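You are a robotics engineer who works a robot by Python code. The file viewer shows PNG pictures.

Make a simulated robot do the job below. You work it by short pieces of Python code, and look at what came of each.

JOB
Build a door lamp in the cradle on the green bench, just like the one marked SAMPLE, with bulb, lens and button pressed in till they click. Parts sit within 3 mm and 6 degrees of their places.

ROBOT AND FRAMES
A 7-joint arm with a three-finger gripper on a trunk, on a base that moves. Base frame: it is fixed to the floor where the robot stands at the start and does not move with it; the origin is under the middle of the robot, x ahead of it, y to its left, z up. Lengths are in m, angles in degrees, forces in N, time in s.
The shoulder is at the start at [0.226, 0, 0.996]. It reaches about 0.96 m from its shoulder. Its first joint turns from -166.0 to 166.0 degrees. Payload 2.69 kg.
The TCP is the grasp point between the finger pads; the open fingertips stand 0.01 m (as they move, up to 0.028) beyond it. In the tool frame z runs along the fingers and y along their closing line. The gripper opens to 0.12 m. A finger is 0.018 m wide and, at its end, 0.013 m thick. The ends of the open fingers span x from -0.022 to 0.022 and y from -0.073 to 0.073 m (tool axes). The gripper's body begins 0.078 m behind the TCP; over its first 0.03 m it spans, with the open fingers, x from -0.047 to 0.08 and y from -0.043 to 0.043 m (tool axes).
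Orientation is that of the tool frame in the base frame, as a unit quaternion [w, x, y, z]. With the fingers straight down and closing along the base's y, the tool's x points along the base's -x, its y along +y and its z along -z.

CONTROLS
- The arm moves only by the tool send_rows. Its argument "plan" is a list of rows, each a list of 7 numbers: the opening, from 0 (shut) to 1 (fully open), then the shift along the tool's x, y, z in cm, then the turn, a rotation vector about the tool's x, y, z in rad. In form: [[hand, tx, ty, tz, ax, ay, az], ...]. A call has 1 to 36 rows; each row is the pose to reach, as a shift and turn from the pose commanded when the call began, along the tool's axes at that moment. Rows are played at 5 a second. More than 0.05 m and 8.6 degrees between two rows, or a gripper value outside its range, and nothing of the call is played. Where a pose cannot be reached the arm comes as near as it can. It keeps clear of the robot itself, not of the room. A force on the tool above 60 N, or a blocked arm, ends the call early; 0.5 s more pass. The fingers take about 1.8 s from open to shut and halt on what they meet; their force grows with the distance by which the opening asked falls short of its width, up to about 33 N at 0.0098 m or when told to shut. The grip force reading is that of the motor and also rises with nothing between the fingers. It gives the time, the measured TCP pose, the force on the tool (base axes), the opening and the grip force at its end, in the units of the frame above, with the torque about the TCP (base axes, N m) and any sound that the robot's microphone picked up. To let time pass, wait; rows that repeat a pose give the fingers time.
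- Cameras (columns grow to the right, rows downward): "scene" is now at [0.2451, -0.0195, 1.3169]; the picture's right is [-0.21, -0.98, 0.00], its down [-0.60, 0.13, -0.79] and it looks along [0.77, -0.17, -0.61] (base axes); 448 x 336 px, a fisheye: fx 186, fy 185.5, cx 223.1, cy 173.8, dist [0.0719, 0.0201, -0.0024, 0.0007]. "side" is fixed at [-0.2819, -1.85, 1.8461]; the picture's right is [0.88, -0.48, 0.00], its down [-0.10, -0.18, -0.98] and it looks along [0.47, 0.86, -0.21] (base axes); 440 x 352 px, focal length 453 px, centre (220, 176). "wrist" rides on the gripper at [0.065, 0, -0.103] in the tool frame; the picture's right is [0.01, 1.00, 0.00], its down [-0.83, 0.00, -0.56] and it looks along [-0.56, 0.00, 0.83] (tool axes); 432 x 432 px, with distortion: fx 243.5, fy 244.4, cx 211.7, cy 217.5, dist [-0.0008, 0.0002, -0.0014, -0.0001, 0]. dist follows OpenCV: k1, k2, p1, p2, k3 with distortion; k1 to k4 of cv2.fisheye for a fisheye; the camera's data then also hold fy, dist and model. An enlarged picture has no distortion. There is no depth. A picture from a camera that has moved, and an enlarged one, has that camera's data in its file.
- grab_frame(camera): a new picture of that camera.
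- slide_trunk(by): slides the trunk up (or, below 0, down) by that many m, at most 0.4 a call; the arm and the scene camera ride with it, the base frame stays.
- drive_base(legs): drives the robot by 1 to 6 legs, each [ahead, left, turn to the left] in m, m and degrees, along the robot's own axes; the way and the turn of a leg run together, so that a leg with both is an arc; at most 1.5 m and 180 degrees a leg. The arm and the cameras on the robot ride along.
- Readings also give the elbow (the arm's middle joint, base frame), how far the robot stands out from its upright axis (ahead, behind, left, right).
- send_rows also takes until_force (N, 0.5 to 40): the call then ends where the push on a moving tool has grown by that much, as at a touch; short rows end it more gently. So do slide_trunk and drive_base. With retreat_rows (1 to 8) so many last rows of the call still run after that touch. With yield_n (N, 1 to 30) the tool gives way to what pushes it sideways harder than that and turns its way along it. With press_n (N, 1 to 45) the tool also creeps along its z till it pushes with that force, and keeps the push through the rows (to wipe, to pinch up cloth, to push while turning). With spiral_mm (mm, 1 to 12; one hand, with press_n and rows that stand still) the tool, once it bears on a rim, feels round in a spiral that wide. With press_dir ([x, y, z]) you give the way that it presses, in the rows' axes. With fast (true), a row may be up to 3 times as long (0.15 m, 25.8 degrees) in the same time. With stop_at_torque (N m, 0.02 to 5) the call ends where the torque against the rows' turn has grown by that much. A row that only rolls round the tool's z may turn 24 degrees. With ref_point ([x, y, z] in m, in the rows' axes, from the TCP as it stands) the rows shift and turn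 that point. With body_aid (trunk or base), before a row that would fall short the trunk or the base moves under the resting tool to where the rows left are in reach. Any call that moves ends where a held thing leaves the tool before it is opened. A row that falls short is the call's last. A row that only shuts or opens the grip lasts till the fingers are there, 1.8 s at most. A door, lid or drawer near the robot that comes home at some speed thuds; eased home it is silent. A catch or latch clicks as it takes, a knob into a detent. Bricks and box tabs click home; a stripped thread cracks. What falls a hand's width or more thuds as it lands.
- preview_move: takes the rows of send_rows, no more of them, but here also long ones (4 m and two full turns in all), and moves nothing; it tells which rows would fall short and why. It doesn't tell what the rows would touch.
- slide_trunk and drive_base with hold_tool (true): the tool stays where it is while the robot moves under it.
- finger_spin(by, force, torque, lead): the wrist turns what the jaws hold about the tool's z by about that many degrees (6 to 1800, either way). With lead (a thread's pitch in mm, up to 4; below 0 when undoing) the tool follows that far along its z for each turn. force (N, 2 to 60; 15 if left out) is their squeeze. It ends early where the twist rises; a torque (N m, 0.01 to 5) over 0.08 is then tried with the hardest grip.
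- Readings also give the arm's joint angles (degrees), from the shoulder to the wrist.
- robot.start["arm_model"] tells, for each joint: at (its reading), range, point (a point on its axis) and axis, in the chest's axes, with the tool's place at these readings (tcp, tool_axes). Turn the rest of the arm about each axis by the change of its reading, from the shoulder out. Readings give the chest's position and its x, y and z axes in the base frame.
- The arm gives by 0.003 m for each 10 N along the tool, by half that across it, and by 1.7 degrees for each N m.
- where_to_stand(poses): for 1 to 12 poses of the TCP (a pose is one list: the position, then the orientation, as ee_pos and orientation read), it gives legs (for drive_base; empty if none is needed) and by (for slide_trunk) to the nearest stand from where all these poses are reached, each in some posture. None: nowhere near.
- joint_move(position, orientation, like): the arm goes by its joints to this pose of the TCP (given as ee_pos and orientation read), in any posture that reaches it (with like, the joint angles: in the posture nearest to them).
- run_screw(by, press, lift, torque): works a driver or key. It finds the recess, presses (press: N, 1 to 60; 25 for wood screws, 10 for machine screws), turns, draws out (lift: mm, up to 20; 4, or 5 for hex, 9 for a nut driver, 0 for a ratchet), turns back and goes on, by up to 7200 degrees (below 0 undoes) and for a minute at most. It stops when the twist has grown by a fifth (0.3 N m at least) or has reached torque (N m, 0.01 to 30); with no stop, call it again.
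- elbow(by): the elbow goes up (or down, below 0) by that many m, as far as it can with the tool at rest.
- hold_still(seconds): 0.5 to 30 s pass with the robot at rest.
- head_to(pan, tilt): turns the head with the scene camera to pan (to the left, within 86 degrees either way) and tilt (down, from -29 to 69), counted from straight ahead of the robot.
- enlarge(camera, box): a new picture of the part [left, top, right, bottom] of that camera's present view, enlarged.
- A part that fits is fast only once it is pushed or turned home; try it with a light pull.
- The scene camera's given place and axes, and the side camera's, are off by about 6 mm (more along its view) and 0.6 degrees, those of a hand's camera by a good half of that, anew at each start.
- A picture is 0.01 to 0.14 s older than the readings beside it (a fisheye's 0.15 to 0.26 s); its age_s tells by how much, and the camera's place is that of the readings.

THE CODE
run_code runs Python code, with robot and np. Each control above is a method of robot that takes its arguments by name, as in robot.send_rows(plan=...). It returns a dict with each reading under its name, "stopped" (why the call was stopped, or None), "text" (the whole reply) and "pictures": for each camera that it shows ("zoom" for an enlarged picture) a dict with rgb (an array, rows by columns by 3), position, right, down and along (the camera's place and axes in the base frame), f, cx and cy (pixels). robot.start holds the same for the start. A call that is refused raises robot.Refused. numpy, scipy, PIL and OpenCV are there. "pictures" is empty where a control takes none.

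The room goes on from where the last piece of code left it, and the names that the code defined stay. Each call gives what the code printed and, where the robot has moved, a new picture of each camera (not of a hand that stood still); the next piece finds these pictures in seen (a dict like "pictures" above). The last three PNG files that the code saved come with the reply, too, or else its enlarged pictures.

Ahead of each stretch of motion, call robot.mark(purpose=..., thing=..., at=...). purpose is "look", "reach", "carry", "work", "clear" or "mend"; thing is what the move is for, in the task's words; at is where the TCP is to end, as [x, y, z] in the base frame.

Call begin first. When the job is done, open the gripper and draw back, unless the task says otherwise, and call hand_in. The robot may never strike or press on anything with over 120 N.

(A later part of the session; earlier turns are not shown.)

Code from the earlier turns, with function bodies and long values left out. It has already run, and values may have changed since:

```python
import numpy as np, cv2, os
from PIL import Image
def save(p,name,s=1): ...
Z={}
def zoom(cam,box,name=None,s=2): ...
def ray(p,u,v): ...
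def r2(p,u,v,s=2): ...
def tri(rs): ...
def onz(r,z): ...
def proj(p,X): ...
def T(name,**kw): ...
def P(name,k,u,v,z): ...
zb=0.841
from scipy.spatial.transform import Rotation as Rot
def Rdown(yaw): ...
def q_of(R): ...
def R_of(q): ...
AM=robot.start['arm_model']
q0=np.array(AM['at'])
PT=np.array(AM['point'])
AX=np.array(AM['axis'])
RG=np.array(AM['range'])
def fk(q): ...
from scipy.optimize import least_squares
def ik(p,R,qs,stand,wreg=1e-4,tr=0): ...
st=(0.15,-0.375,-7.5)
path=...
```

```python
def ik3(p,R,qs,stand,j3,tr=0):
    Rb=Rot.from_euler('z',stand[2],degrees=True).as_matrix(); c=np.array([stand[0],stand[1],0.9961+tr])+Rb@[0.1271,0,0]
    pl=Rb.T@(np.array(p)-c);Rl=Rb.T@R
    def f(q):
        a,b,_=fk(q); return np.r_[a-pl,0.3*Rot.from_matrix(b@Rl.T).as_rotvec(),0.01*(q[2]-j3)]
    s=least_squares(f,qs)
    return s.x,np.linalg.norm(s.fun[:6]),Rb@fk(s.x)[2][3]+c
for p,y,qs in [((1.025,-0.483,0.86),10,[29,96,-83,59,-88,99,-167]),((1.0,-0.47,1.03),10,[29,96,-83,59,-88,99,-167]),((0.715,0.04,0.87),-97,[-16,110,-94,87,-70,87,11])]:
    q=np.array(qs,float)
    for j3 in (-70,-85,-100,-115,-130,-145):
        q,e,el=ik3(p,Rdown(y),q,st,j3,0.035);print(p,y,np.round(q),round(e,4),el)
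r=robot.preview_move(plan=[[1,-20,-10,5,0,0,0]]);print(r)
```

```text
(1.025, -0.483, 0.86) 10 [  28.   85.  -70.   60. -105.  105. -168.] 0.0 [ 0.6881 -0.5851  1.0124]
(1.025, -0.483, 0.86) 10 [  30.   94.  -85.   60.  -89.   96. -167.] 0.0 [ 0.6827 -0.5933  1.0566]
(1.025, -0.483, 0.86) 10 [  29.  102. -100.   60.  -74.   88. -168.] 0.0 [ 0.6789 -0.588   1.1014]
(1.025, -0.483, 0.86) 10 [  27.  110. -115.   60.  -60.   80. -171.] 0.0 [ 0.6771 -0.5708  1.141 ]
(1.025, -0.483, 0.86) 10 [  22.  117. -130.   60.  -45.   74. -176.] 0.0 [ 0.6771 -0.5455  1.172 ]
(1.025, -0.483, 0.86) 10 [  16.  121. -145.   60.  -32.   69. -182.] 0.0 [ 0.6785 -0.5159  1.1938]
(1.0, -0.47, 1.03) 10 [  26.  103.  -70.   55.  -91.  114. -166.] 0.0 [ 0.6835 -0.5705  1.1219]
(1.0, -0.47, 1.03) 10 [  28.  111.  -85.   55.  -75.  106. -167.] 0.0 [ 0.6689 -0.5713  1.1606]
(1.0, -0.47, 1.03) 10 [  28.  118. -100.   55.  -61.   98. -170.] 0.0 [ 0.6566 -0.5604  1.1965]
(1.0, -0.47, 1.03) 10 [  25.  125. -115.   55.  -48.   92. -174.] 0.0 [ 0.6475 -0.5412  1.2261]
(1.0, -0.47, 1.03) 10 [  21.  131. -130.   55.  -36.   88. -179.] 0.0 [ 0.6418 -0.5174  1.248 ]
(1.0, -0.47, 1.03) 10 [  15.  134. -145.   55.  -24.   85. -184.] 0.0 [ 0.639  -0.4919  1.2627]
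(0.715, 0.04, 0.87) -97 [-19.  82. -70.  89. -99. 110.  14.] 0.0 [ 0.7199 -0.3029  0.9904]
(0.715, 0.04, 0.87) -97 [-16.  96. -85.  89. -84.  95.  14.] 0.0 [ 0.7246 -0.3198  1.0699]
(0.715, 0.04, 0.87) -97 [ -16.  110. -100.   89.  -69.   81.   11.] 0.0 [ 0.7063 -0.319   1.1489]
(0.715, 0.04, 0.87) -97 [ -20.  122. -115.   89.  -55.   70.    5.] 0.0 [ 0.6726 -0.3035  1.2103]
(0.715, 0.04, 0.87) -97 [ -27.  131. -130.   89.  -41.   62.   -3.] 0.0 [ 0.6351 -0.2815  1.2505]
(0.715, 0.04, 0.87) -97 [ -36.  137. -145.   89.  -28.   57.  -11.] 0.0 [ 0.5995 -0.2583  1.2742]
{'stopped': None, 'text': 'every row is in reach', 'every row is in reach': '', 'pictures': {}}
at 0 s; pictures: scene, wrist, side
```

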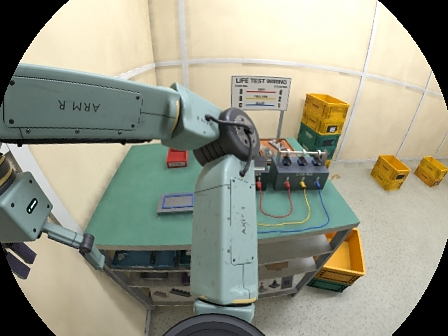

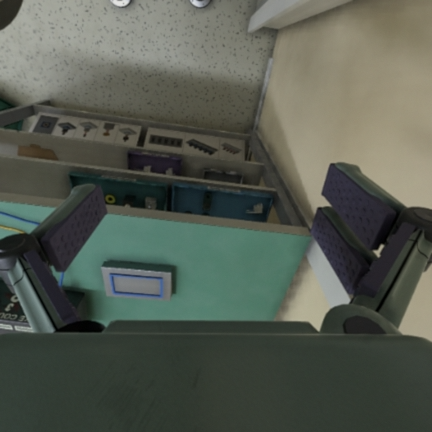

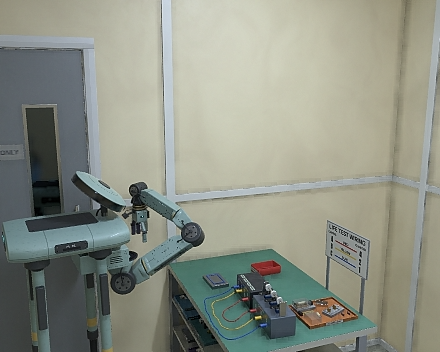

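```python
robot.mark(purpose='reach',thing='door lamp housing',at=[0.535,-0.29,1.108])
r=robot.drive_base(legs=[[0.165,-0.42,-7.5]]);print(r['text'])
robot.mark(purpose='look',thing='parts tray and cradle',at=list(r['ee_pos']))
r=robot.head_to(pan=32,tilt=38);print(r['text'])
S=r
```

```text
time: 3.8
ee_pos: [0.5293, -0.2801, 1.1078]
orientation: [-0.001, 0.067, 0.998, 0.0]
ft_force: [0.4, 0.5, 0.2]
ft_torque: [-0.03, 0.0, 0.0]
gripper_width: 0.1198
grip_force: 0.2
joint angles: [19.3, 115.4, -39.6, 119.3, -38.9, 113.4, -56.7]
elbow: [0.6485, -0.5792, 1.1742]
trunk travel left (down, up): [-0.573, 0.041]
robot x, y, heading: [0.1337, -0.4259, -7.8]
stands out: [0.608, 0.306, 0.306, 0.306]
chest position: [0.2592, -0.4429, 0.9953]
chest axes: [[0.9909, -0.1344, 0.0002], [0.1344, 0.9909, -0.0003], [-0.0001, 0.0003, 1.0]]
head pan, tilt: [-12.4, 37.6]
time: 5.3
ee_pos: [0.5299, -0.2813, 1.1079]
orientation: [-0.001, 0.067, 0.998, 0.0]
ft_force: [-0.3, 0.0, -0.8]
ft_torque: [0.0, 0.03, -0.02]
gripper_width: 0.1198
grip_force: 0.0
joint angles: [19.3, 115.4, -39.6, 119.2, -38.9, 113.4, -56.7]
elbow: [0.6485, -0.5792, 1.1742]
trunk travel left (down, up): [-0.573, 0.041]
robot x, y, heading: [0.1338, -0.4262, -7.8]
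stands out: [0.608, 0.306, 0.306, 0.306]
chest position: [0.2593, -0.4434, 0.9953]
chest axes: [[0.9909, -0.1345, 0.0], [0.1345, 0.9909, 0.0], [0.0, 0.0, 1.0]]
head pan, tilt: [32.0, 38.1]
at 5 s; pictures: scene, wrist, side
```

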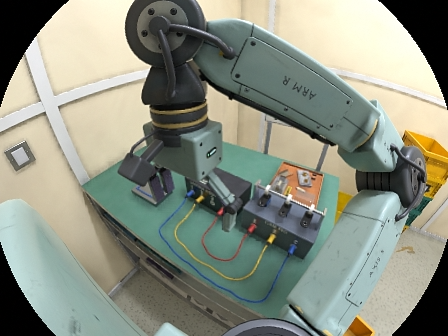

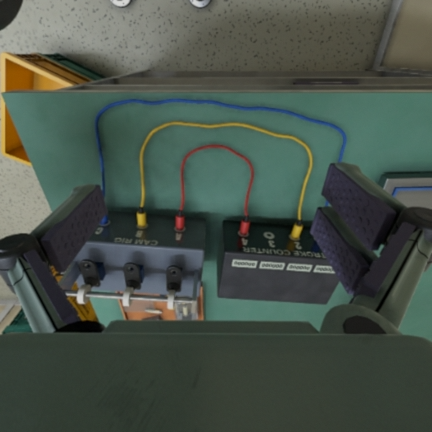

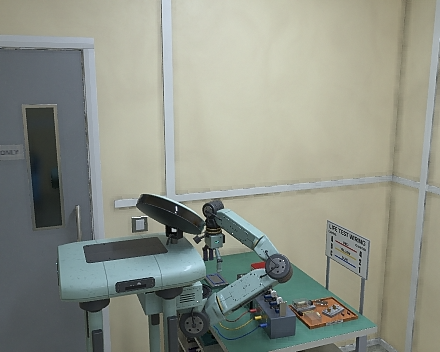

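```python
zoom('scene',[268,156,328,216],'sceneT2')
zoom('scene',[230,80,350,200],'sign')
zoom('wrist',[50,200,210,360],'wrig')
print({kk:(v if kk!='rgb' else v.shape) for kk,v in Z['sceneT2'].items()})
print({kk:(v if kk!='rgb' else v.shape) for kk,v in Z['wrig'].items()})
print({k:v for k,v in S.items() if k not in('text','pictures')})
print(repr(Z['wrig']['position'].tolist()),Z['wrig']['right'].tolist())
```

```text
{'position': array([ 0.3722, -0.4095,  1.3161]), 'right': array([ 0.4111, -0.9116,  0.    ]), 'down': array([-0.5622, -0.2535, -0.7872]), 'along': array([ 0.7176,  0.3236, -0.6167]), 'f': 1185.8, 'cx': -291.1, 'cy': 136.7, 'age_s': 0.211, 'rgb': (448, 448, 3)}
{'position': array([ 0.4654, -0.2734,  1.2105]), 'right': array([0.1283, 0.9918, 0.0008]), 'down': array([ 0.8248, -0.1071,  0.5552]), 'along': array([ 0.5506, -0.0706, -0.8317]), 'f': 656.1, 'cx': 436.5, 'cy': 47.4, 'age_s': 0.098, 'rgb': (432, 432, 3)}
{'stopped': None, 'time': 5.3, 'ee_pos': [0.5299, -0.2813, 1.1079], 'orientation': [-0.001, 0.067, 0.998, 0.0], 'ft_force': [-0.3, 0.0, -0.8], 'ft_torque': [0.0, 0.03, -0.02], 'gripper_width': 0.1198, 'grip_force': 0.0, 'joint angles': [19.3, 115.4, -39.6, 119.2, -38.9, 113.4, -56.7], 'elbow': [0.6485, -0.5792, 1.1742], 'trunk travel left (down, up)': [-0.573, 0.041], 'robot x, y, heading': [0.1338, -0.4262, -7.8], 'stands out': [0.608, 0.306, 0.306, 0.306], 'chest position': [0.2593, -0.4434, 0.9953], 'chest axes': [[0.9909, -0.1345, 0.0], [0.1345, 0.9909, 0.0], [0.0, 0.0, 1.0]], 'head pan, tilt': [32.0, 38.1]}
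[0.4654, -0.2734, 1.2105] [0.1283, 0.9918, 0.0008]
at 5 s; pictures: sceneT2.png, sign.png, wrig.png
```

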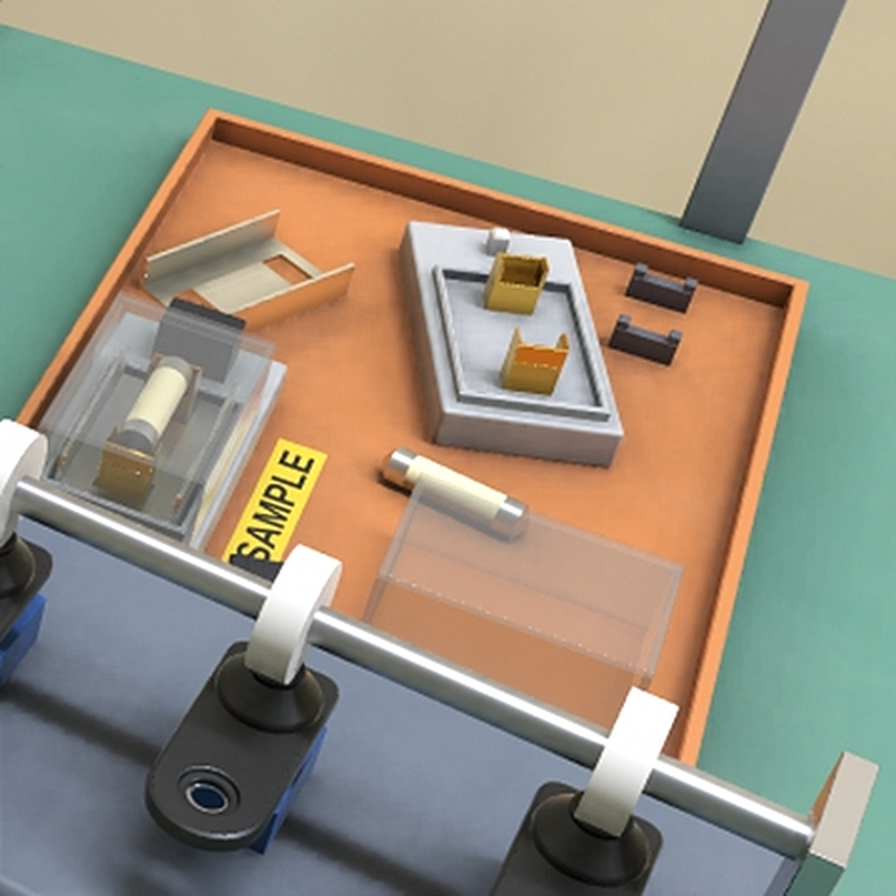

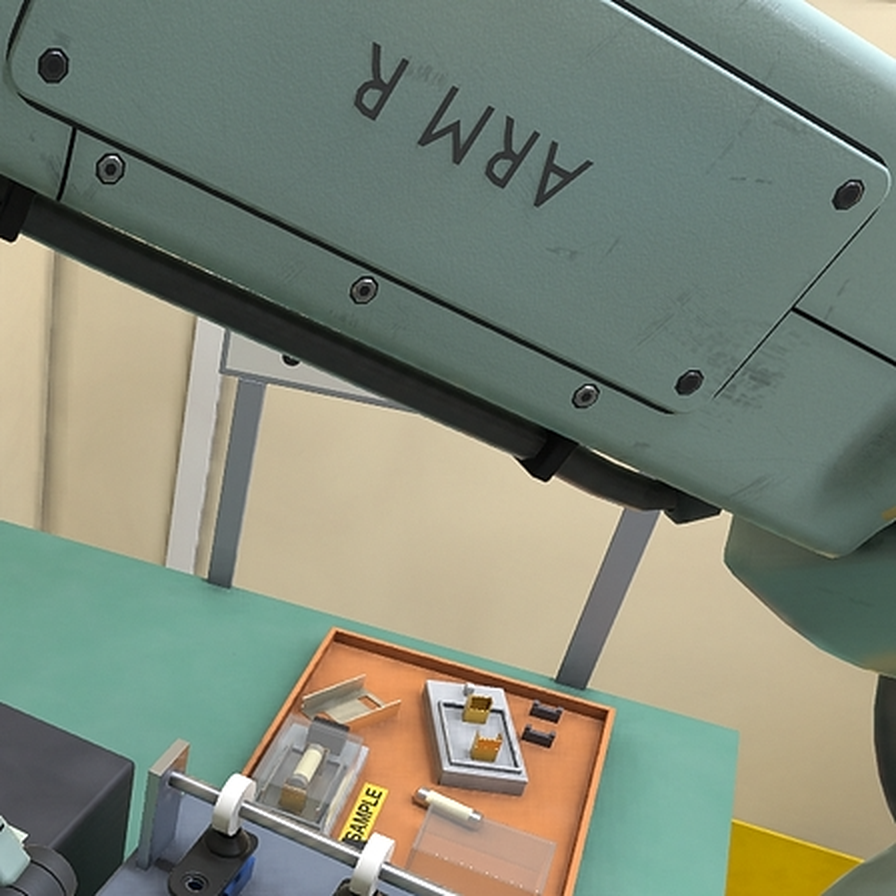

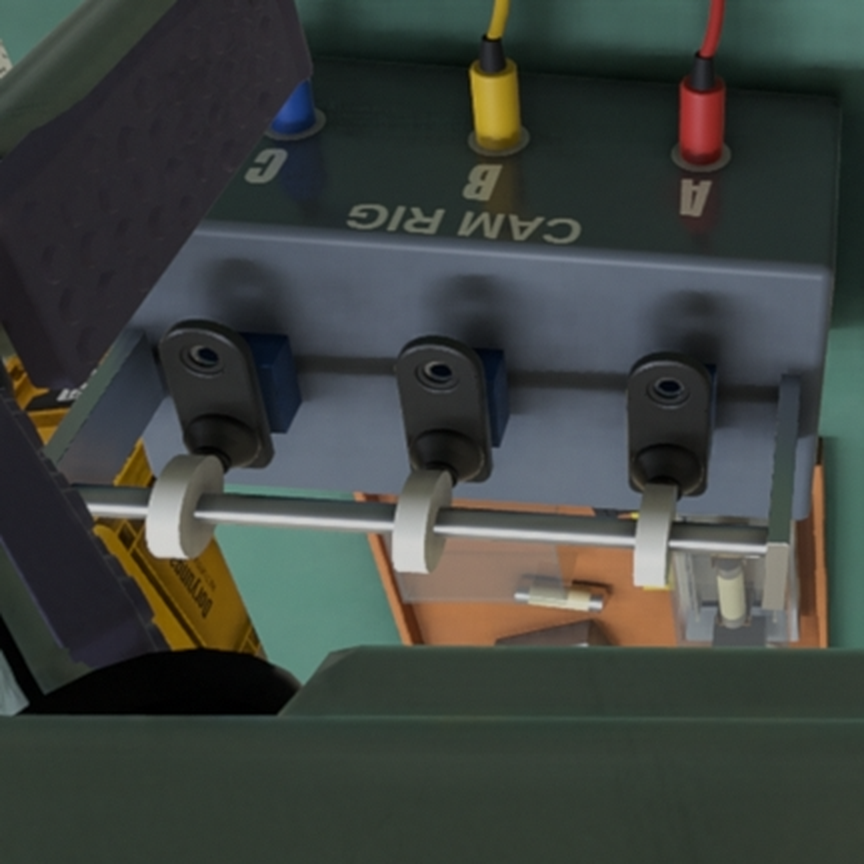

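```python
T('rig Lpost top',sign=(170,758),wrig=(776,577),sideR=(401,176))
T('cam B top',sceneT2=(303,570),wrig=(415,545),sideR=(478,254))
T('rig Rpost top',sceneT2=(843,812),sideR=(555,352))
h1=T('h1',sceneT2=(410,222),sceneT=(290,264),sideB=(490,228))
h2=T('h2',sceneT2=(571,239),sceneT=(430,234),sideB=(691,319))
h3=T('h3',sceneT2=(624,435),sceneT=(636,373),sideB=(403,470))
h4=T('h4',sceneT2=(441,414),sideB=(198,376))
print((h1+h2+h3+h4)/4,np.degrees(np.arctan2(*((h1+h2-h3-h4)[[1,0]]))))
T('post R',sceneT2=(745,243),sideT=(800,403))
T('sign LL',sign=(221,373),sideW=(633,333))
# wrist camera (as given) in the tool frame
def camR(p): return np.stack([p['right'],p['down'],p['along']],1)
def orth(M):
    U,_,V=np.linalg.svd(M);return U@V
for s,p in ((robot.start,robot.start['pictures']['wrist']),(S,Z['wrig'])):
    Rt=R_of(s['orientation']);print(Rt.T@(p['position']-np.array(s['ee_pos'])),'\n',Rt.T@camR(p))
print(seen['wrist']['position'])
```

```text
rig Lpost top [ 0.7608 -0.3385  0.989 ] [0.0027 0.0015 0.0013]
cam B top [ 0.74   -0.4311  0.9899] [0.0017 0.0023 0.0039]
rig Rpost top [ 0.7168 -0.5251  0.9909] [0.0016 0.0016]
h1 [ 1.064  -0.4503  0.8573] [0.0013 0.0024 0.0032]
h2 [ 1.073  -0.4985  0.858 ] [0.0014 0.0031 0.0028]
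h3 [ 0.9804 -0.5174  0.8583] [0.001  0.0022 0.003 ]
h4 [ 0.972  -0.4681  0.8574] [0.0024 0.0024]
[ 1.0223 -0.4836  0.8578] 11.271260044976206
post R [ 1.1246 -0.5535  0.84  ] [0.0015 0.0015]
sign LL [ 1.1659 -0.2593  1.0074] [0.0019 0.0019]
[ 0.0648  0.     -0.1014] 
 [[ 0.0062 -0.8293 -0.5588]
 [ 1.      0.0047  0.0042]
 [-0.0009 -0.5588  0.8293]]
[ 0.0652 -0.0008 -0.1025] 
 [[ 0.0054 -0.8306 -0.5568]
 [ 1.      0.004   0.0037]
 [-0.0009 -0.5569  0.8306]]
[ 0.4654 -0.2734  1.2105]
at 5 s; pictures: none, as the robot has not moved
```

```python
from scipy.interpolate import CubicSpline, PchipInterpolator
CMD={'p':np.array([0.5297,-0.2812,1.1077]),'R':Rdown(-7.73),'w':0.12}
LOG=[]
def brief(r):
    R=R_of(r['orientation']); yaw=np.degrees(np.arctan2(-R[1,0],-R[0,0]))
    print('t',r['time'],'stop',r['stopped'],'ee',r['ee_pos'],'yaw %.2f'%yaw,'z',R[:,2],'F',r['ft_force'],'T',r['ft_torque'],'w',r['gripper_width'],'gf',r['grip_force'])
    print('   q',r['joint angles'],'elbow',r['elbow'],'trunk',r['trunk travel left (down, up)'],'cmd',CMD['p'])
    known=('stopped','text','time','ee_pos','orientation','ft_force','ft_torque','gripper_width','grip_force','joint angles','elbow','trunk travel left (down, up)','robot x, y, heading','stands out','chest position','chest axes','head pan, tilt','pictures')
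    ex={k:v for k,v in r.items() if k not in known}
    if ex: print('   ',ex)
def mkrows(poses):
    rows=[]
    for p,R,w in poses:
        rows.append([float(np.clip(w/0.12,0,1))]+list(100*CMD['R'].T@(np.array(p)-CMD['p']))+list(Rot.from_matrix(CMD['R'].T@R).as_rotvec()))
    return [[float(x) for x in r] for r in rows]
def smooth(wps,v=0.04,a=7.0,nmin=3,acc=0.012):
    # wps: list of (p,R,w); a flowing path from the commanded pose through them
    Ps=np.array([CMD['p']]+[w[0] for w in wps],float)
    RV=np.array([np.zeros(3)]+[Rot.from_matrix(CMD['R'].T@w[1]).as_rotvec() for w in wps])
    W=np.array([CMD['w']]+[w[2] for w in wps])
    d=np.maximum(np.linalg.norm(np.diff(Ps,axis=0),axis=1)/v,np.degrees(np.linalg.norm(np.diff(RV,axis=0),axis=1))/a)+1e-6
    s=np.r_[0,np.cumsum(d)]
    f=PchipInterpolator(s,np.c_[Ps,RV,W]); u=np.linspace(0,s[-1],600);X=f(u)
    dd=np.maximum(np.linalg.norm(np.diff(X[:,:3],axis=0),axis=1)/v,np.degrees(np.linalg.norm(np.diff(X[:,3:6],axis=0),axis=1))/a)+1e-9
    L=np.r_[0,np.cumsum(dd)]
    k=max(1.,v/acc); n=nmin
    while True:
        i=np.arange(n); sp=np.minimum(1,np.minimum(i+0.7,n-i-0.3)/k)
        if sp.sum()>=L[-1]: break
        n+=1
    Y=f(np.interp(np.cumsum(sp)/sp.sum()*L[-1],L,u))
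    return [(y[:3],CMD['R']@Rot.from_rotvec(y[3:6]).as_matrix(),y[6]) for y in Y]
def play(poses,**kw):
    global S
    r=robot.send_rows(plan=mkrows(poses),**kw); S=r
    if r['stopped'] is None and not any(k in kw for k in('press_n','yield_n')):
        CMD.update(p=np.array(poses[-1][0],float),R=poses[-1][1],w=poses[-1][2])
    else:
        CMD.update(p=np.array(r['ee_pos']),R=poses[-1][1],w=poses[-1][2]); print(r['text'])
    LOG.append((dict(CMD),{k:v for k,v in r.items() if k!='pictures'})); brief(r); return r
def prev(poses):
    t=robot.preview_move(plan=mkrows(poses))['text']; print(len(poses),t); return t.startswith('every row')
ps=smooth([((0.75,-0.39,1.08),Rdown(0),0.12),((0.935,-0.47,1.01),Rdown(6),0.12)])
if prev(ps):
    robot.mark(purpose='reach',thing='door lamp housing',at=[1.022,-0.484,0.872])
    r=play(ps); print(r['pictures'].keys())
```

```text
15 every row is in reach
t 8.9 stop None ee [0.9351, -0.4702, 1.009] yaw 6.07 z [ 0.0002 -0.004  -1.    ] F [0.9, 1.0, 0.1] T [-0.03, 0.03, -0.03] w 0.1198 gf 0.1
   q [31.4, 109.0, -76.2, 70.7, -76.0, 108.8, -149.8] elbow [0.6424, -0.6422, 1.1225] trunk [-0.573, 0.041] cmd [ 0.935 -0.47   1.01 ]
    {"joints allow a turn about the tool's z of": [320.0, -20.0]}
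dict_keys([])
at 9 s; pictures: scene, wrist, side
```

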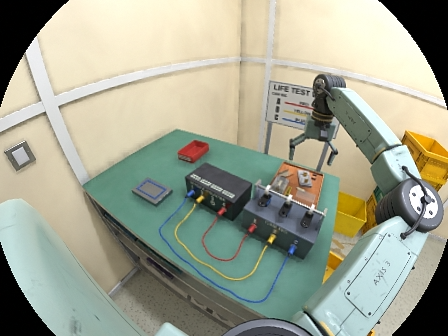

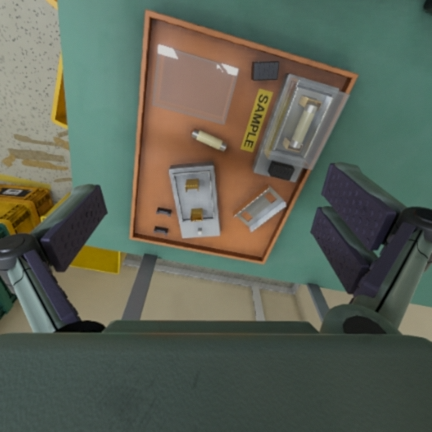

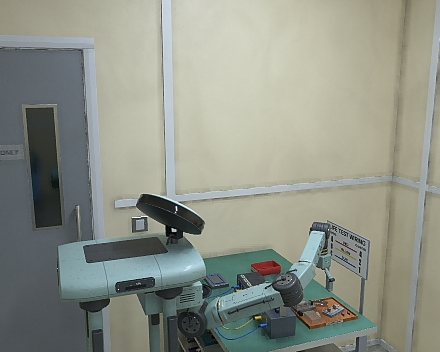

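```python
import pickle
def mosaic(cam,box,name,tile=72,F=None):
    l,t,rr,b=box; tiles=[]
    W_,H_={'wrist':(432,432),'scene':(448,336),'side':(440,352)}[cam]
    th=tile if cam!='side' else int(tile*0.8)
    nx=max(1,int(np.ceil((rr-l-4)/(tile-4))));ny=max(1,int(np.ceil((b-t-4)/(th-4))))
    for y in np.linspace(t,max(t,b-th),ny):
        for x in np.linspace(l,max(l,rr-tile),nx):
            x_,y_=int(round(x)),int(round(y))
            tiles.append(robot.enlarge(camera=cam,box=[x_,y_,x_+tile,y_+th])['pictures']['zoom'])
    F=F or float(np.median([p['f'] for p in tiles]))
    x0=min(-p['cx']/p['f'] for p in tiles);x1=max((p['rgb'].shape[1]-p['cx'])/p['f'] for p in tiles)
    y0=min(-p['cy']/p['f'] for p in tiles);y1=max((p['rgb'].shape[0]-p['cy'])/p['f'] for p in tiles)
    W,H=int((x1-x0)*F),int((y1-y0)*F);cx,cy=-x0*F-0.5,-y0*F-0.5
    acc=np.zeros((H,W,3),np.float32);ws=np.zeros((H,W),np.float32)
    for p in tiles:
        s=F/p['f'];M=np.array([[s,0,cx-s*(p['cx']-0.5)],[0,s,cy-s*(p['cy']-0.5)]])
        h,w=p['rgb'].shape[:2]
        wt=np.minimum.outer(np.minimum(np.arange(h)+1,h-np.arange(h)),np.minimum(np.arange(w)+1,w-np.arange(w))).clip(0,12).astype(np.float32)
        acc+=cv2.warpAffine(p['rgb'].astype(np.float32)*wt[...,None],M,(W,H));ws+=cv2.warpAffine(wt,M,(W,H))
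    p0=tiles[-1]
    m={k:np.array(p0[k]) for k in('position','right','down','along')};m.update(f=F,cx=cx,cy=cy,rgb=(acc/np.maximum(ws,1e-6)[...,None]).clip(0,255).astype(np.uint8),cam=cam,cmd=dict(CMD),ee=np.array(S['ee_pos']),quat=S['orientation'],w=S['gripper_width'])
    sp=np.ptp([p['position'] for p in tiles],axis=0).max()
    print(name,m['rgb'].shape,'pos',m['position'],'spread',sp)
    Z[name]=m;return m
def crop(name,box,out,s=2,gamma=1,grid=50,draw=None):
    m=Z[name];l,t,r_,b=[int(x) for x in box]
    M=np.array([[s,0,-l*s+(s-1)/2],[0,s,-t*s+(s-1)/2]],float)
    im=cv2.warpAffine(m['rgb'],M,(int((r_-l)*s),int((b-t)*s)),flags=cv2.INTER_CUBIC)
    if gamma!=1: im=(255*(im/255.)**gamma).astype(np.uint8)
    im=np.ascontiguousarray(im)
    sub=dict(m);sub.update(f=m['f']*s,cx=m['cx']*s+M[0,2],cy=m['cy']*s+M[1,2],rgb=im.copy());Z[out]=sub
    if draw: draw(im,sub)
    Image.fromarray(im).save(out+'.png');return sub
def look(name,X,half,out,size=900,gamma=1,draw=None):
    m=Z[name];u,v=proj(m,X);h=half*m['f']/((np.array(X)-m['position'])@m['along'])
    return crop(name,(u-h,v-h,u+h,v+h),out,size/(2*h),gamma,draw=draw)
mosaic('wrist',(0,0,432,330),'W1')
look('W1',(1.025,-0.49,0.857),0.062,'w1h',gamma=0.8)
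look('W1',(0.93,-0.39,0.865),0.07,'w1s',gamma=0.8)
look('W1',(1.027,-0.406,0.85),0.045,'w1r',gamma=0.8)
```

```text
W1 (1973, 2595, 3) pos [ 0.8714 -0.4771  1.1113] spread 0.0
at 9 s; pictures: w1h.png, w1s.png, w1r.png
```

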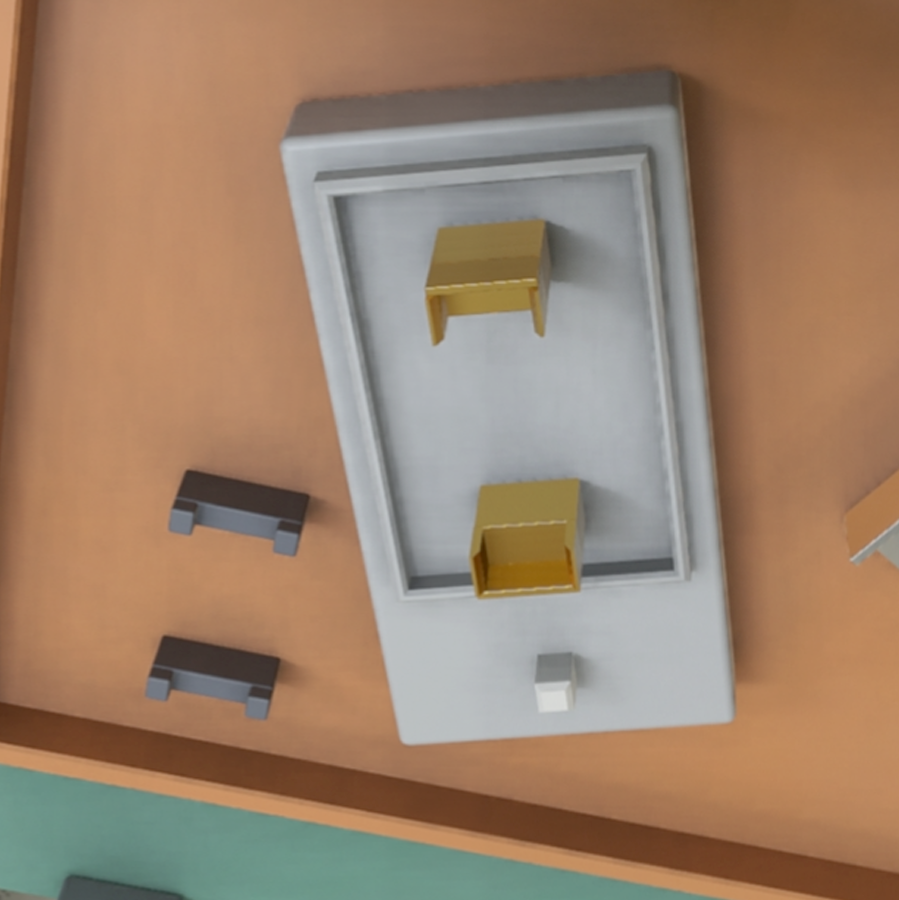

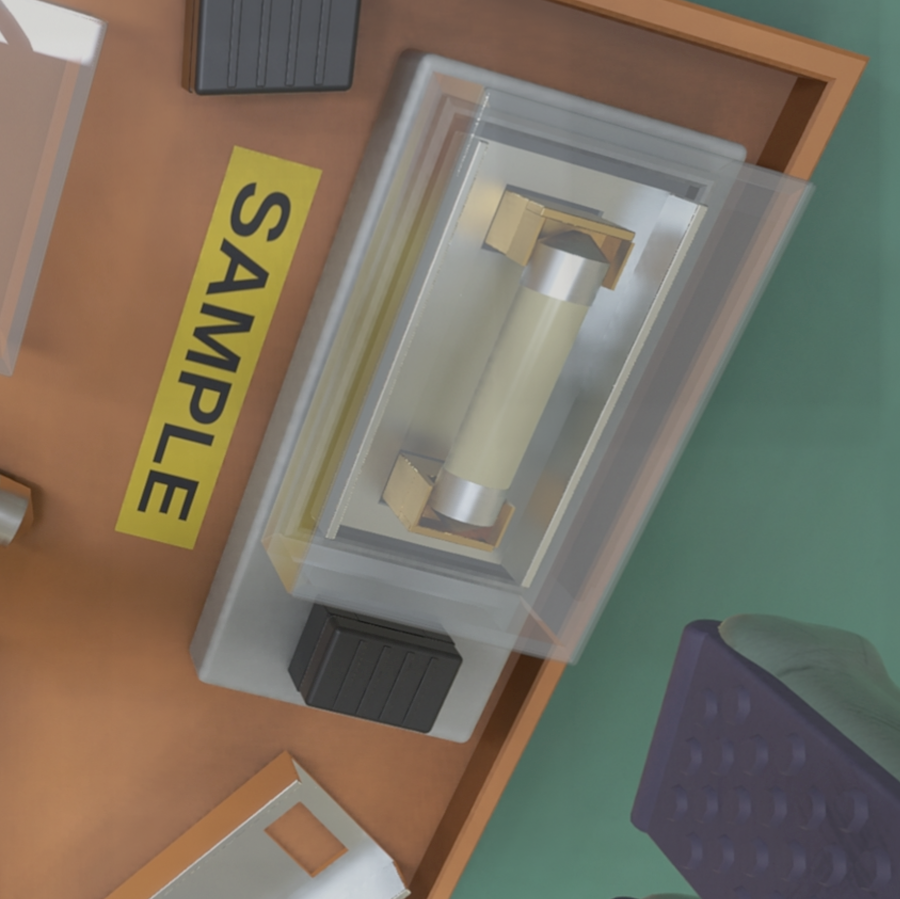

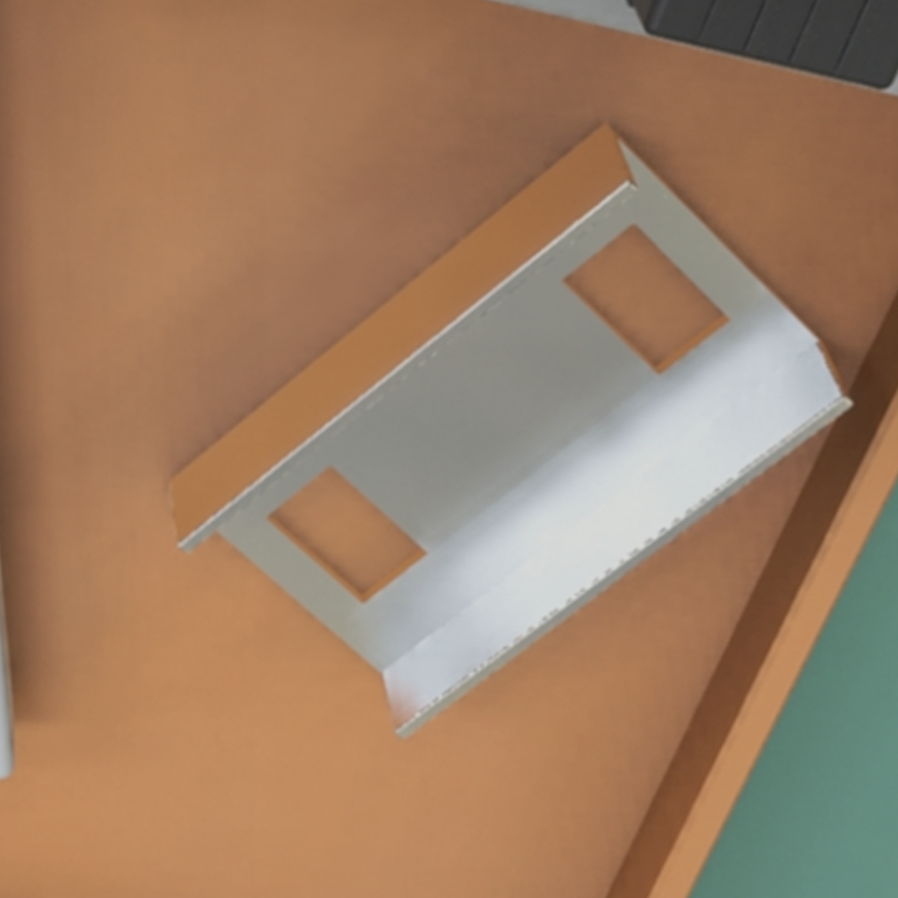

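```python
look('W1',(0.915,-0.475,0.855),0.07,'w1l',gamma=0.8)
crop('W1',(0,900,2595,1973),'w1f',0.5,gamma=0.6)
mosaic('scene',(284,100,356,172),'S1',tile=40)
crop('S1',(0,0,Z['S1']['rgb'].shape[1],Z['S1']['rgb'].shape[0]),'s1',900/Z['S1']['rgb'].shape[1]);
```

```text
S1 (802, 827, 3) pos [ 0.3723 -0.4095  1.3162] spread 0.0
at 9 s; pictures: w1l.png, w1f.png, s1.png
```

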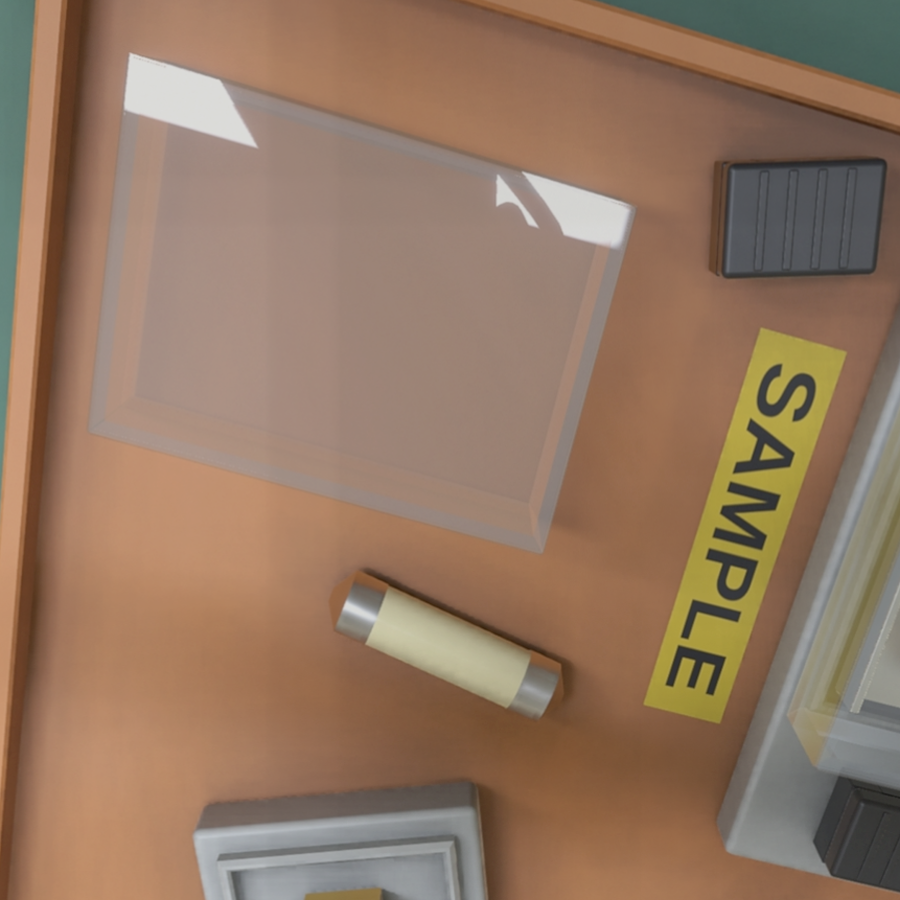

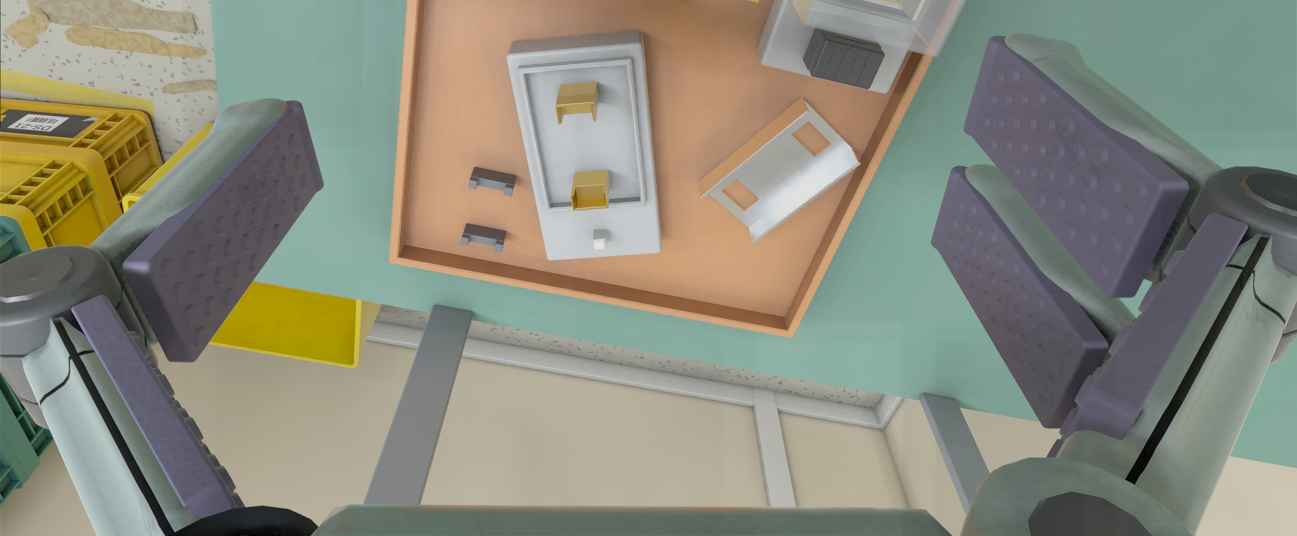

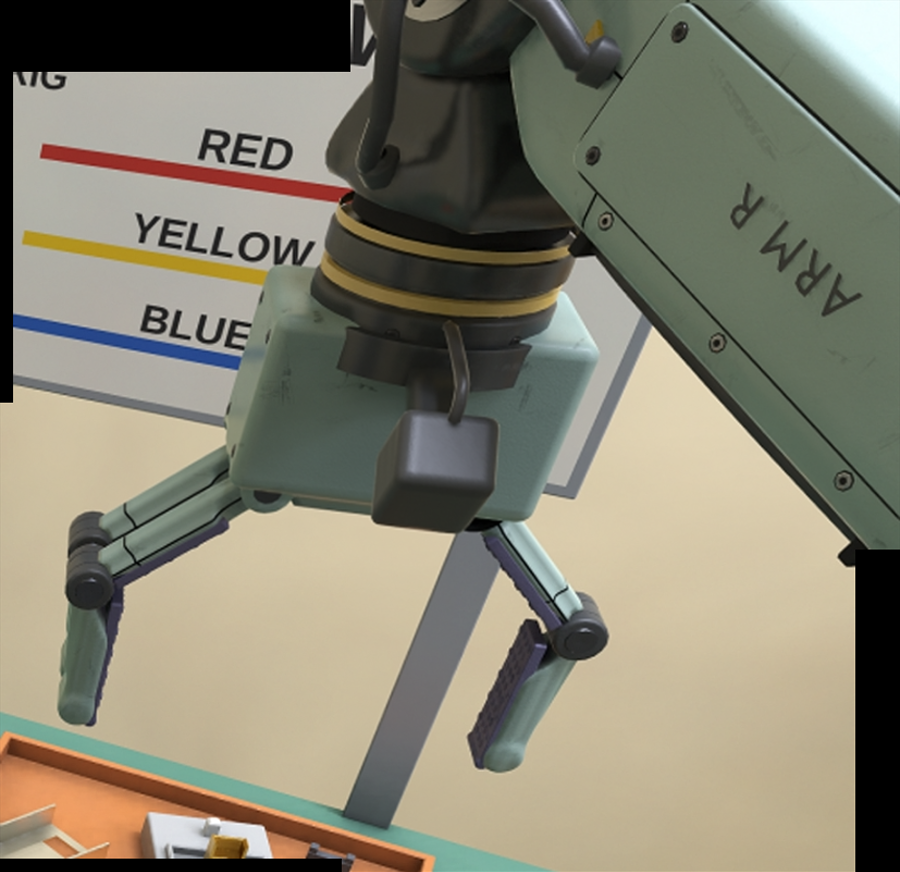

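```python
crop('W1',(200,1060,800,1660),'fl',1.5,gamma=0.5)
crop('W1',(1800,940,2420,1560),'fr1',1.5,gamma=0.5)
crop('W1',(1800,1200,2400,1800),'fr2',1.5,gamma=0.5);
```

```text
at 9 s; pictures: fl.png, fr1.png, fr2.png
```

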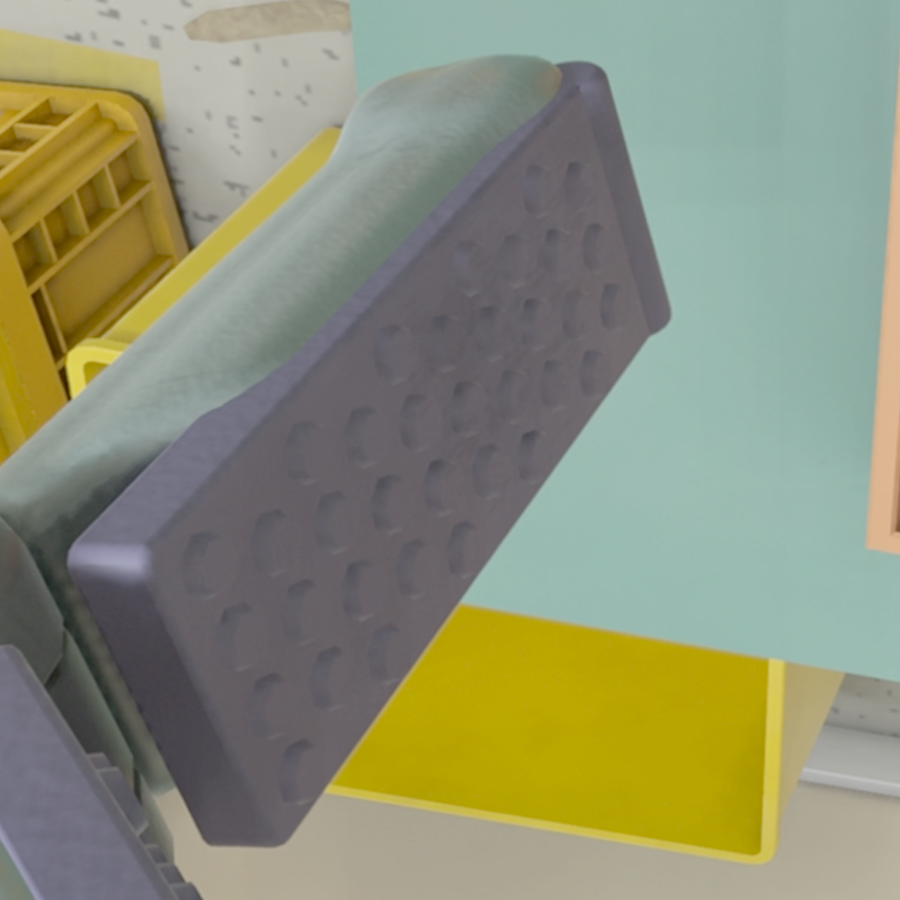

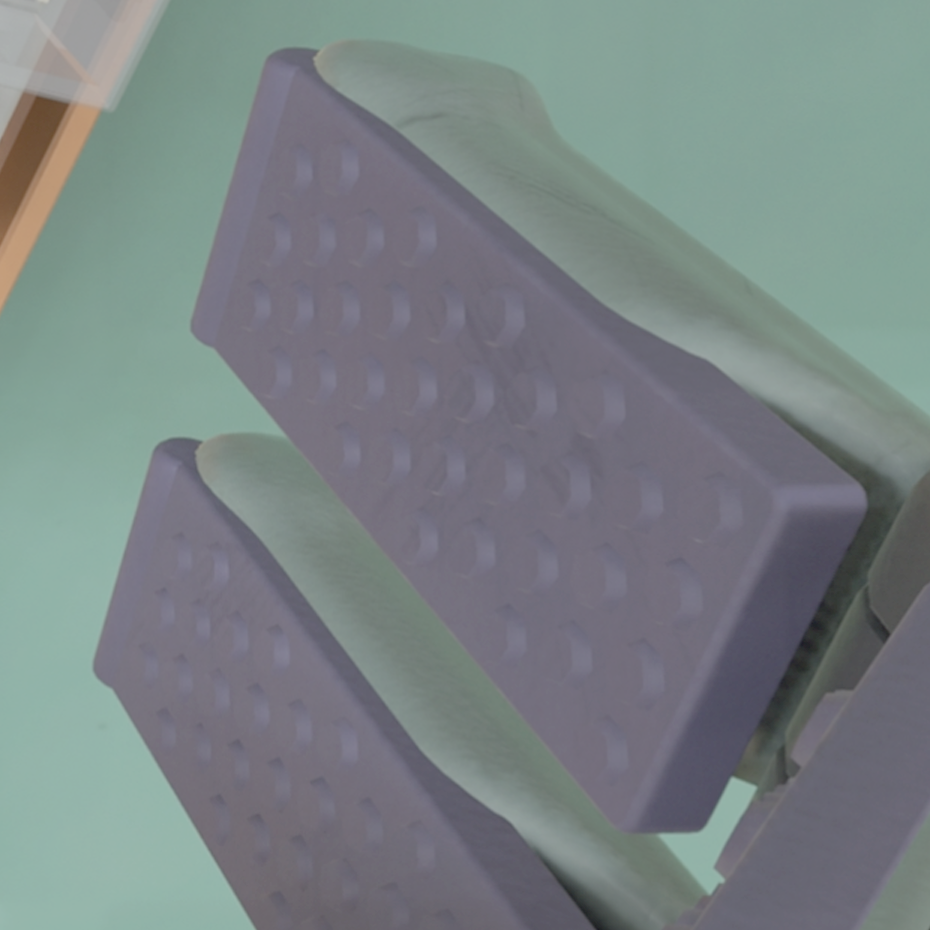

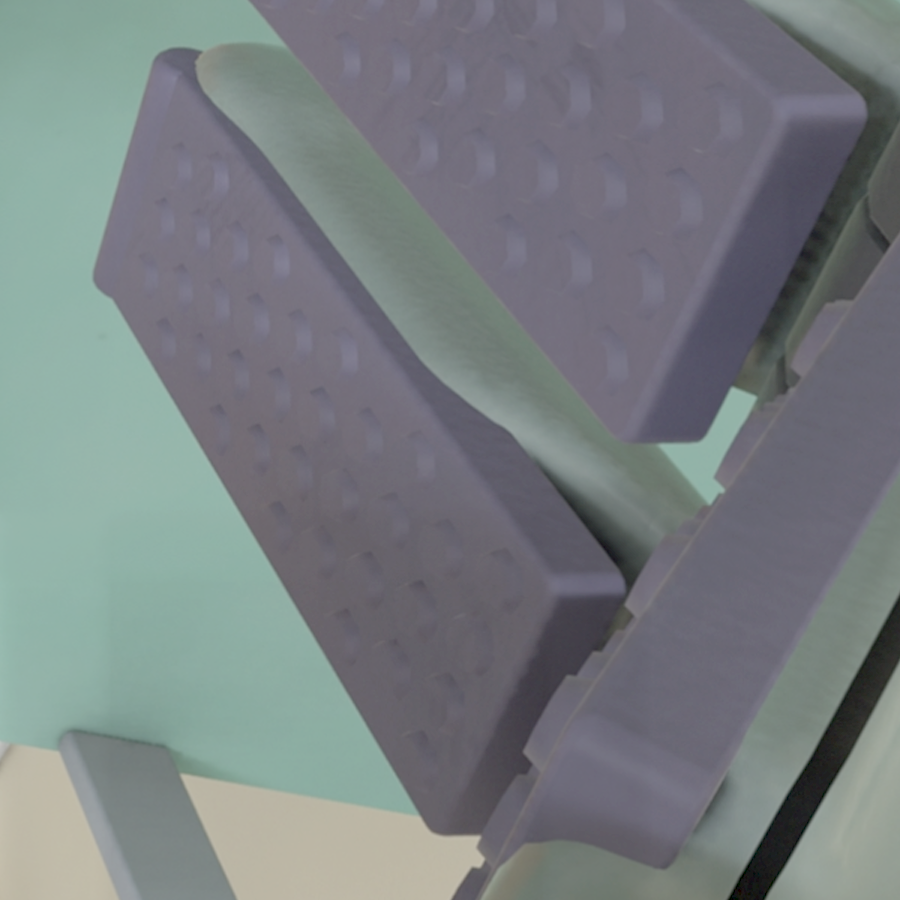

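```python
def nrm(k,u,v): p=Z[k];return np.array([(u-p['cx'])/p['f'],(v-p['cy'])/p['f']])
Rc0=orth(np.mean([R_of(robot.start['orientation']).T@camR(robot.start['pictures']['wrist']),R_of([-0.001, 0.067, 0.998, 0.0]).T@camR(Z['wrig']),R_of(Z['W1']['quat']).T@camR(Z['W1'])],0));tc0=np.array([0.065,0,-0.103])
print(Rc0, R_of(Z['W1']['quat']).T@(Z['W1']['position']-Z['W1']['ee']))
FO=[('fl',603,66,0,1,-1,1),('fl',672,322,0,-1,-1,1),('fl',150,555,0,1,-1,0),('fl',285,848,0,-1,-1,0),
('fr1',268,52,1,1,1,1),('fr1',189,335,1,-1,1,1),('fr1',778,496,1,1,1,0),('fr1',622,833,1,-1,1,0),
('fr2',157,52,-1,1,1,1),('fr2',92,283,-1,-1,1,1),('fr2',554,582,-1,1,1,0),('fr2',433,836,-1,-1,1,0)]
def fres(x,wr):
    t=tc0+x[:3];R=Rot.from_rotvec(x[3:6]).as_matrix()@Rc0;L,lip,hw,xc=x[6:10];o=[]
    for k,u,v,c,sx,sy,tip in FO:
        X=np.array([c*xc+sx*hw,sy*(0.0599+(0 if tip else lip)),0.01 if tip else 0.01-L]);d=R.T@(X-t);o+=list((d[:2]/d[2]-nrm(k,u,v))*1460)
    return np.r_[o,x[3:6]*wr]
for wr in (1e5,300,1):
    s=least_squares(fres,[0,0,0,0,0,0,0.04,0.0005,0.009,0.013],args=(wr,));print(s.x[:3]*1000,np.degrees(s.x[3:6]),s.x[6:]*1000,np.round(s.fun,1))
```

```text
[[ 0.0048 -0.8306 -0.5569]
 [ 1.      0.0035  0.0035]
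 [-0.001  -0.5569  0.8306]] [ 0.0641 -0.0005 -0.1023]
[ 2.8124 -0.4211 -4.8243] [ 0.0001  0.     -0.0001] [45.7627  1.6997  8.8662 12.9168] [-1.   3.9 -0.8 -0.3 -0.6  2.6  1.9  4.3  0.2  1.3 -0.4 -2.7  3.8 -2.7
 -2.2  0.6 -0.9  1.5 -0.7 -3.1  0.1 -2.9 -1.  -2.6  0.1  0.  -0.1]
[ 2.4036 -0.0113 -5.1284] [ 0.2085  0.1953 -0.0089] [45.9316  1.6116  8.8401 12.8864] [ 0.5  2.4  0.2 -2.1 -1.1 -0.7  0.7  1.3  0.5  2.3  0.2 -2.   2.8 -1.8
 -2.6  2.  -0.2  2.4  0.3 -2.2 -0.2 -1.1 -1.  -0.2  1.1  1.  -0. ]
[ 2.2571  0.0252 -5.2125] [ 0.2216  0.266  -0.0017] [45.9916  1.5636  8.8308 12.8724] [ 0.6  2.5  0.2 -2.1 -1.1 -0.9  0.5  1.2  0.3  2.4  0.2 -2.   2.5 -2.
 -2.6  1.9 -0.1  2.4  0.5 -2.3 -0.1 -1.  -0.8  0.1  0.   0.  -0. ]
at 9 s; pictures: none, as the robot has not moved
```

```python
CAL={'dt':np.array([0.0022,0,-0.0045]),'dr':np.radians([0.2,0.2,0])}
def toolpose(m):
    Rt=orth(camR(m))@Rc0.T; pt=m['position']-Rt@np.array([0.065,0,-0.1025])
    return 0.5*(pt+m['ee']),Rt
def cal(k):
    m=Z[k] if isinstance(k,str) else k
    if m.get('cam')!='wrist': return m
    pt,Rt=toolpose(m);Rc=Rt@Rot.from_rotvec(CAL['dr']).as_matrix()@Rc0
    o=dict(m);o.update(position=pt+Rt@(tc0+CAL['dt']),right=Rc[:,0],down=Rc[:,1],along=Rc[:,2],cam='cal');return o
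def G(k,u,v,z): return onz(ray(cal(k),u,v),z)
zt=0.8575;zf=0.844
H=np.array([G('w1h',u,v,zt) for u,v in[(735,722),(402,745),(279,141),(683,106)]]);print(H)
hc=H.mean(0);ax=H[0]+H[1]-H[2]-H[3];hy=np.degrees(np.arctan2(ax[1],ax[0]));print(hc,hy,np.linalg.norm(ax)/2,np.linalg.norm(H[0]-H[1]),np.linalg.norm(H[2]-H[3]))
def Rz(a): return Rot.from_euler('z',a,degrees=True).as_matrix()
loc=lambda X:1000*Rz(hy).T@(X-hc)
print('rest',loc(G('w1h',309,494,zf)),loc(G('w1h',295,555,zf+0.011)),loc(G('w1h',186,470,zf)))
print('refl',loc(G('w1h',845,515,zf)),'bulb',loc(G('w1l',540,718,zf+0.005)),loc(G('w1l',335,625,zf+0.005)))
print('rim',[loc(G('w1h',u,v,zt+0.003)) for u,v in[(690,579),(402,600),(314,183),(646,154)]])
print('clipA base',[loc(G('w1h',u,v,zt)) for u,v in[(439,228),(546,219)]],'clipB',[loc(G('w1h',u,v,zt)) for u,v in[(481,486),(580,479)]])
print('stem',[loc(G('w1h',u,v,zt)) for u,v in[(537,654),(573,652)]])
for h in (0.012,0.014,0.016,0.018): print(h,[loc(G('w1h',u,v,zt+h)) for u,v in[(426,289),(538,279),(478,597),(580,591)]])
for h in (0.011,0.013,0.015): print(h,[loc(G('w1h',u,v,zt-h)) for u,v in[(297,102),(680,69)]])
```

```text
[[ 1.0671 -0.4455  0.8575]
 [ 1.0774 -0.4957  0.8575]
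 [ 0.9805 -0.5156  0.8575]
 [ 0.9701 -0.4646  0.8575]]
[ 1.0238 -0.4803  0.8575] 11.394011070207963 0.09889554939673703 0.051260002354318296 0.05202113050881249
rest [ 11.5961 -35.1555 -13.5   ] [ 15.1868 -36.2904  -2.5   ] [  5.8939 -52.6066 -13.5   ]
refl [ 22.1713  44.4044 -13.5   ] bulb [-61.8705  37.8921  -8.5   ] [-81.249   3.705  -8.5  ]
rim [array([20.6402, 21.1075,  3.    ]), array([ 20.7257, -20.7757,   3.    ]), array([-44.5023, -21.9116,   3.    ]), array([-44.7343,  20.8791,   3.    ])]
clipA base [array([-35.55  ,  -7.3246,   0.    ]), array([-35.6009,   6.8334,   0.    ])] clipB [array([ 4.3092, -7.2113,  0.    ]), array([4.3626, 6.8814, 0.    ])]
stem [array([34.1348, -2.8696,  0.    ]), array([34.2268,  2.5203,  0.    ])]
0.012 [array([-32.6792,  -8.3052,  12.    ]), array([-32.8366,   6.0898,  12.    ]), array([15.0848, -8.1898, 12.    ]), array([15.2952,  6.1197, 12.    ])]
0.014 [array([-33.6392,  -7.9637,  14.    ]), array([-33.7953,   6.3147,  14.    ]), array([13.738 , -7.8492, 14.    ]), array([13.9468,  6.3444, 14.    ])]
0.016 [array([-34.5991,  -7.6222,  16.    ]), array([-34.754 ,   6.5397,  16.    ]), array([12.3913, -7.5087, 16.    ]), array([12.5983,  6.5691, 16.    ])]
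0.018 [array([-35.5591,  -7.2807,  18.    ]), array([-35.7127,   6.7646,  18.    ]), array([11.0446, -7.1681, 18.    ]), array([11.2499,  6.7938, 18.    ])]
0.011 [array([-50.2318, -25.1512, -11.    ]), array([-50.3285,  25.7126, -11.    ])]
0.013 [array([-49.4837, -25.5884, -13.    ]), array([-49.5811,  25.6522, -13.    ])]
0.015 [array([-48.7355, -26.0256, -15.    ]), array([-48.8337,  25.5918, -15.    ])]
at 9 s; pictures: none, as the robot has not moved
```

```python
g=hc+Rz(hy)@[-0.008,0,0]
ps=smooth([((g[0],g[1],0.925),Rdown(hy),0.068)],v=0.03,acc=0.008)
if prev(ps):
    robot.mark(purpose='reach',thing='door lamp housing',at=[g[0],g[1],0.872])
    play(ps)
    mosaic('wrist',(0,0,432,330),'W2')
    crop('W2',(0,0,2595,1973),'w2',0.45,gamma=0.8)
    look('W2',(1.018,-0.482,0.857),0.062,'w2h',gamma=0.8)
```

```text
8 every row is in reach
t 10.9 stop None ee [1.0156, -0.4817, 0.924] yaw 11.25 z [ 0.002   0.0002 -1.    ] F [0.7, -0.3, -0.2] T [0.0, -0.01, 0.03] w 0.0675 gf 0.0
   q [21.2, 102.5, -83.6, 52.1, -83.9, 102.5, -166.7] elbow [0.6819, -0.595, 1.0782] trunk [-0.573, 0.041] cmd [ 1.0159 -0.4819  0.925 ]
    {"joints allow a turn about the tool's z of": [340.0, 0.0]}
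W2 (1973, 2595, 3) pos [ 0.9531 -0.4931  1.0276] spread 0.0
at 11 s; pictures: scene, wrist, side, w2.png, w2h.png
```

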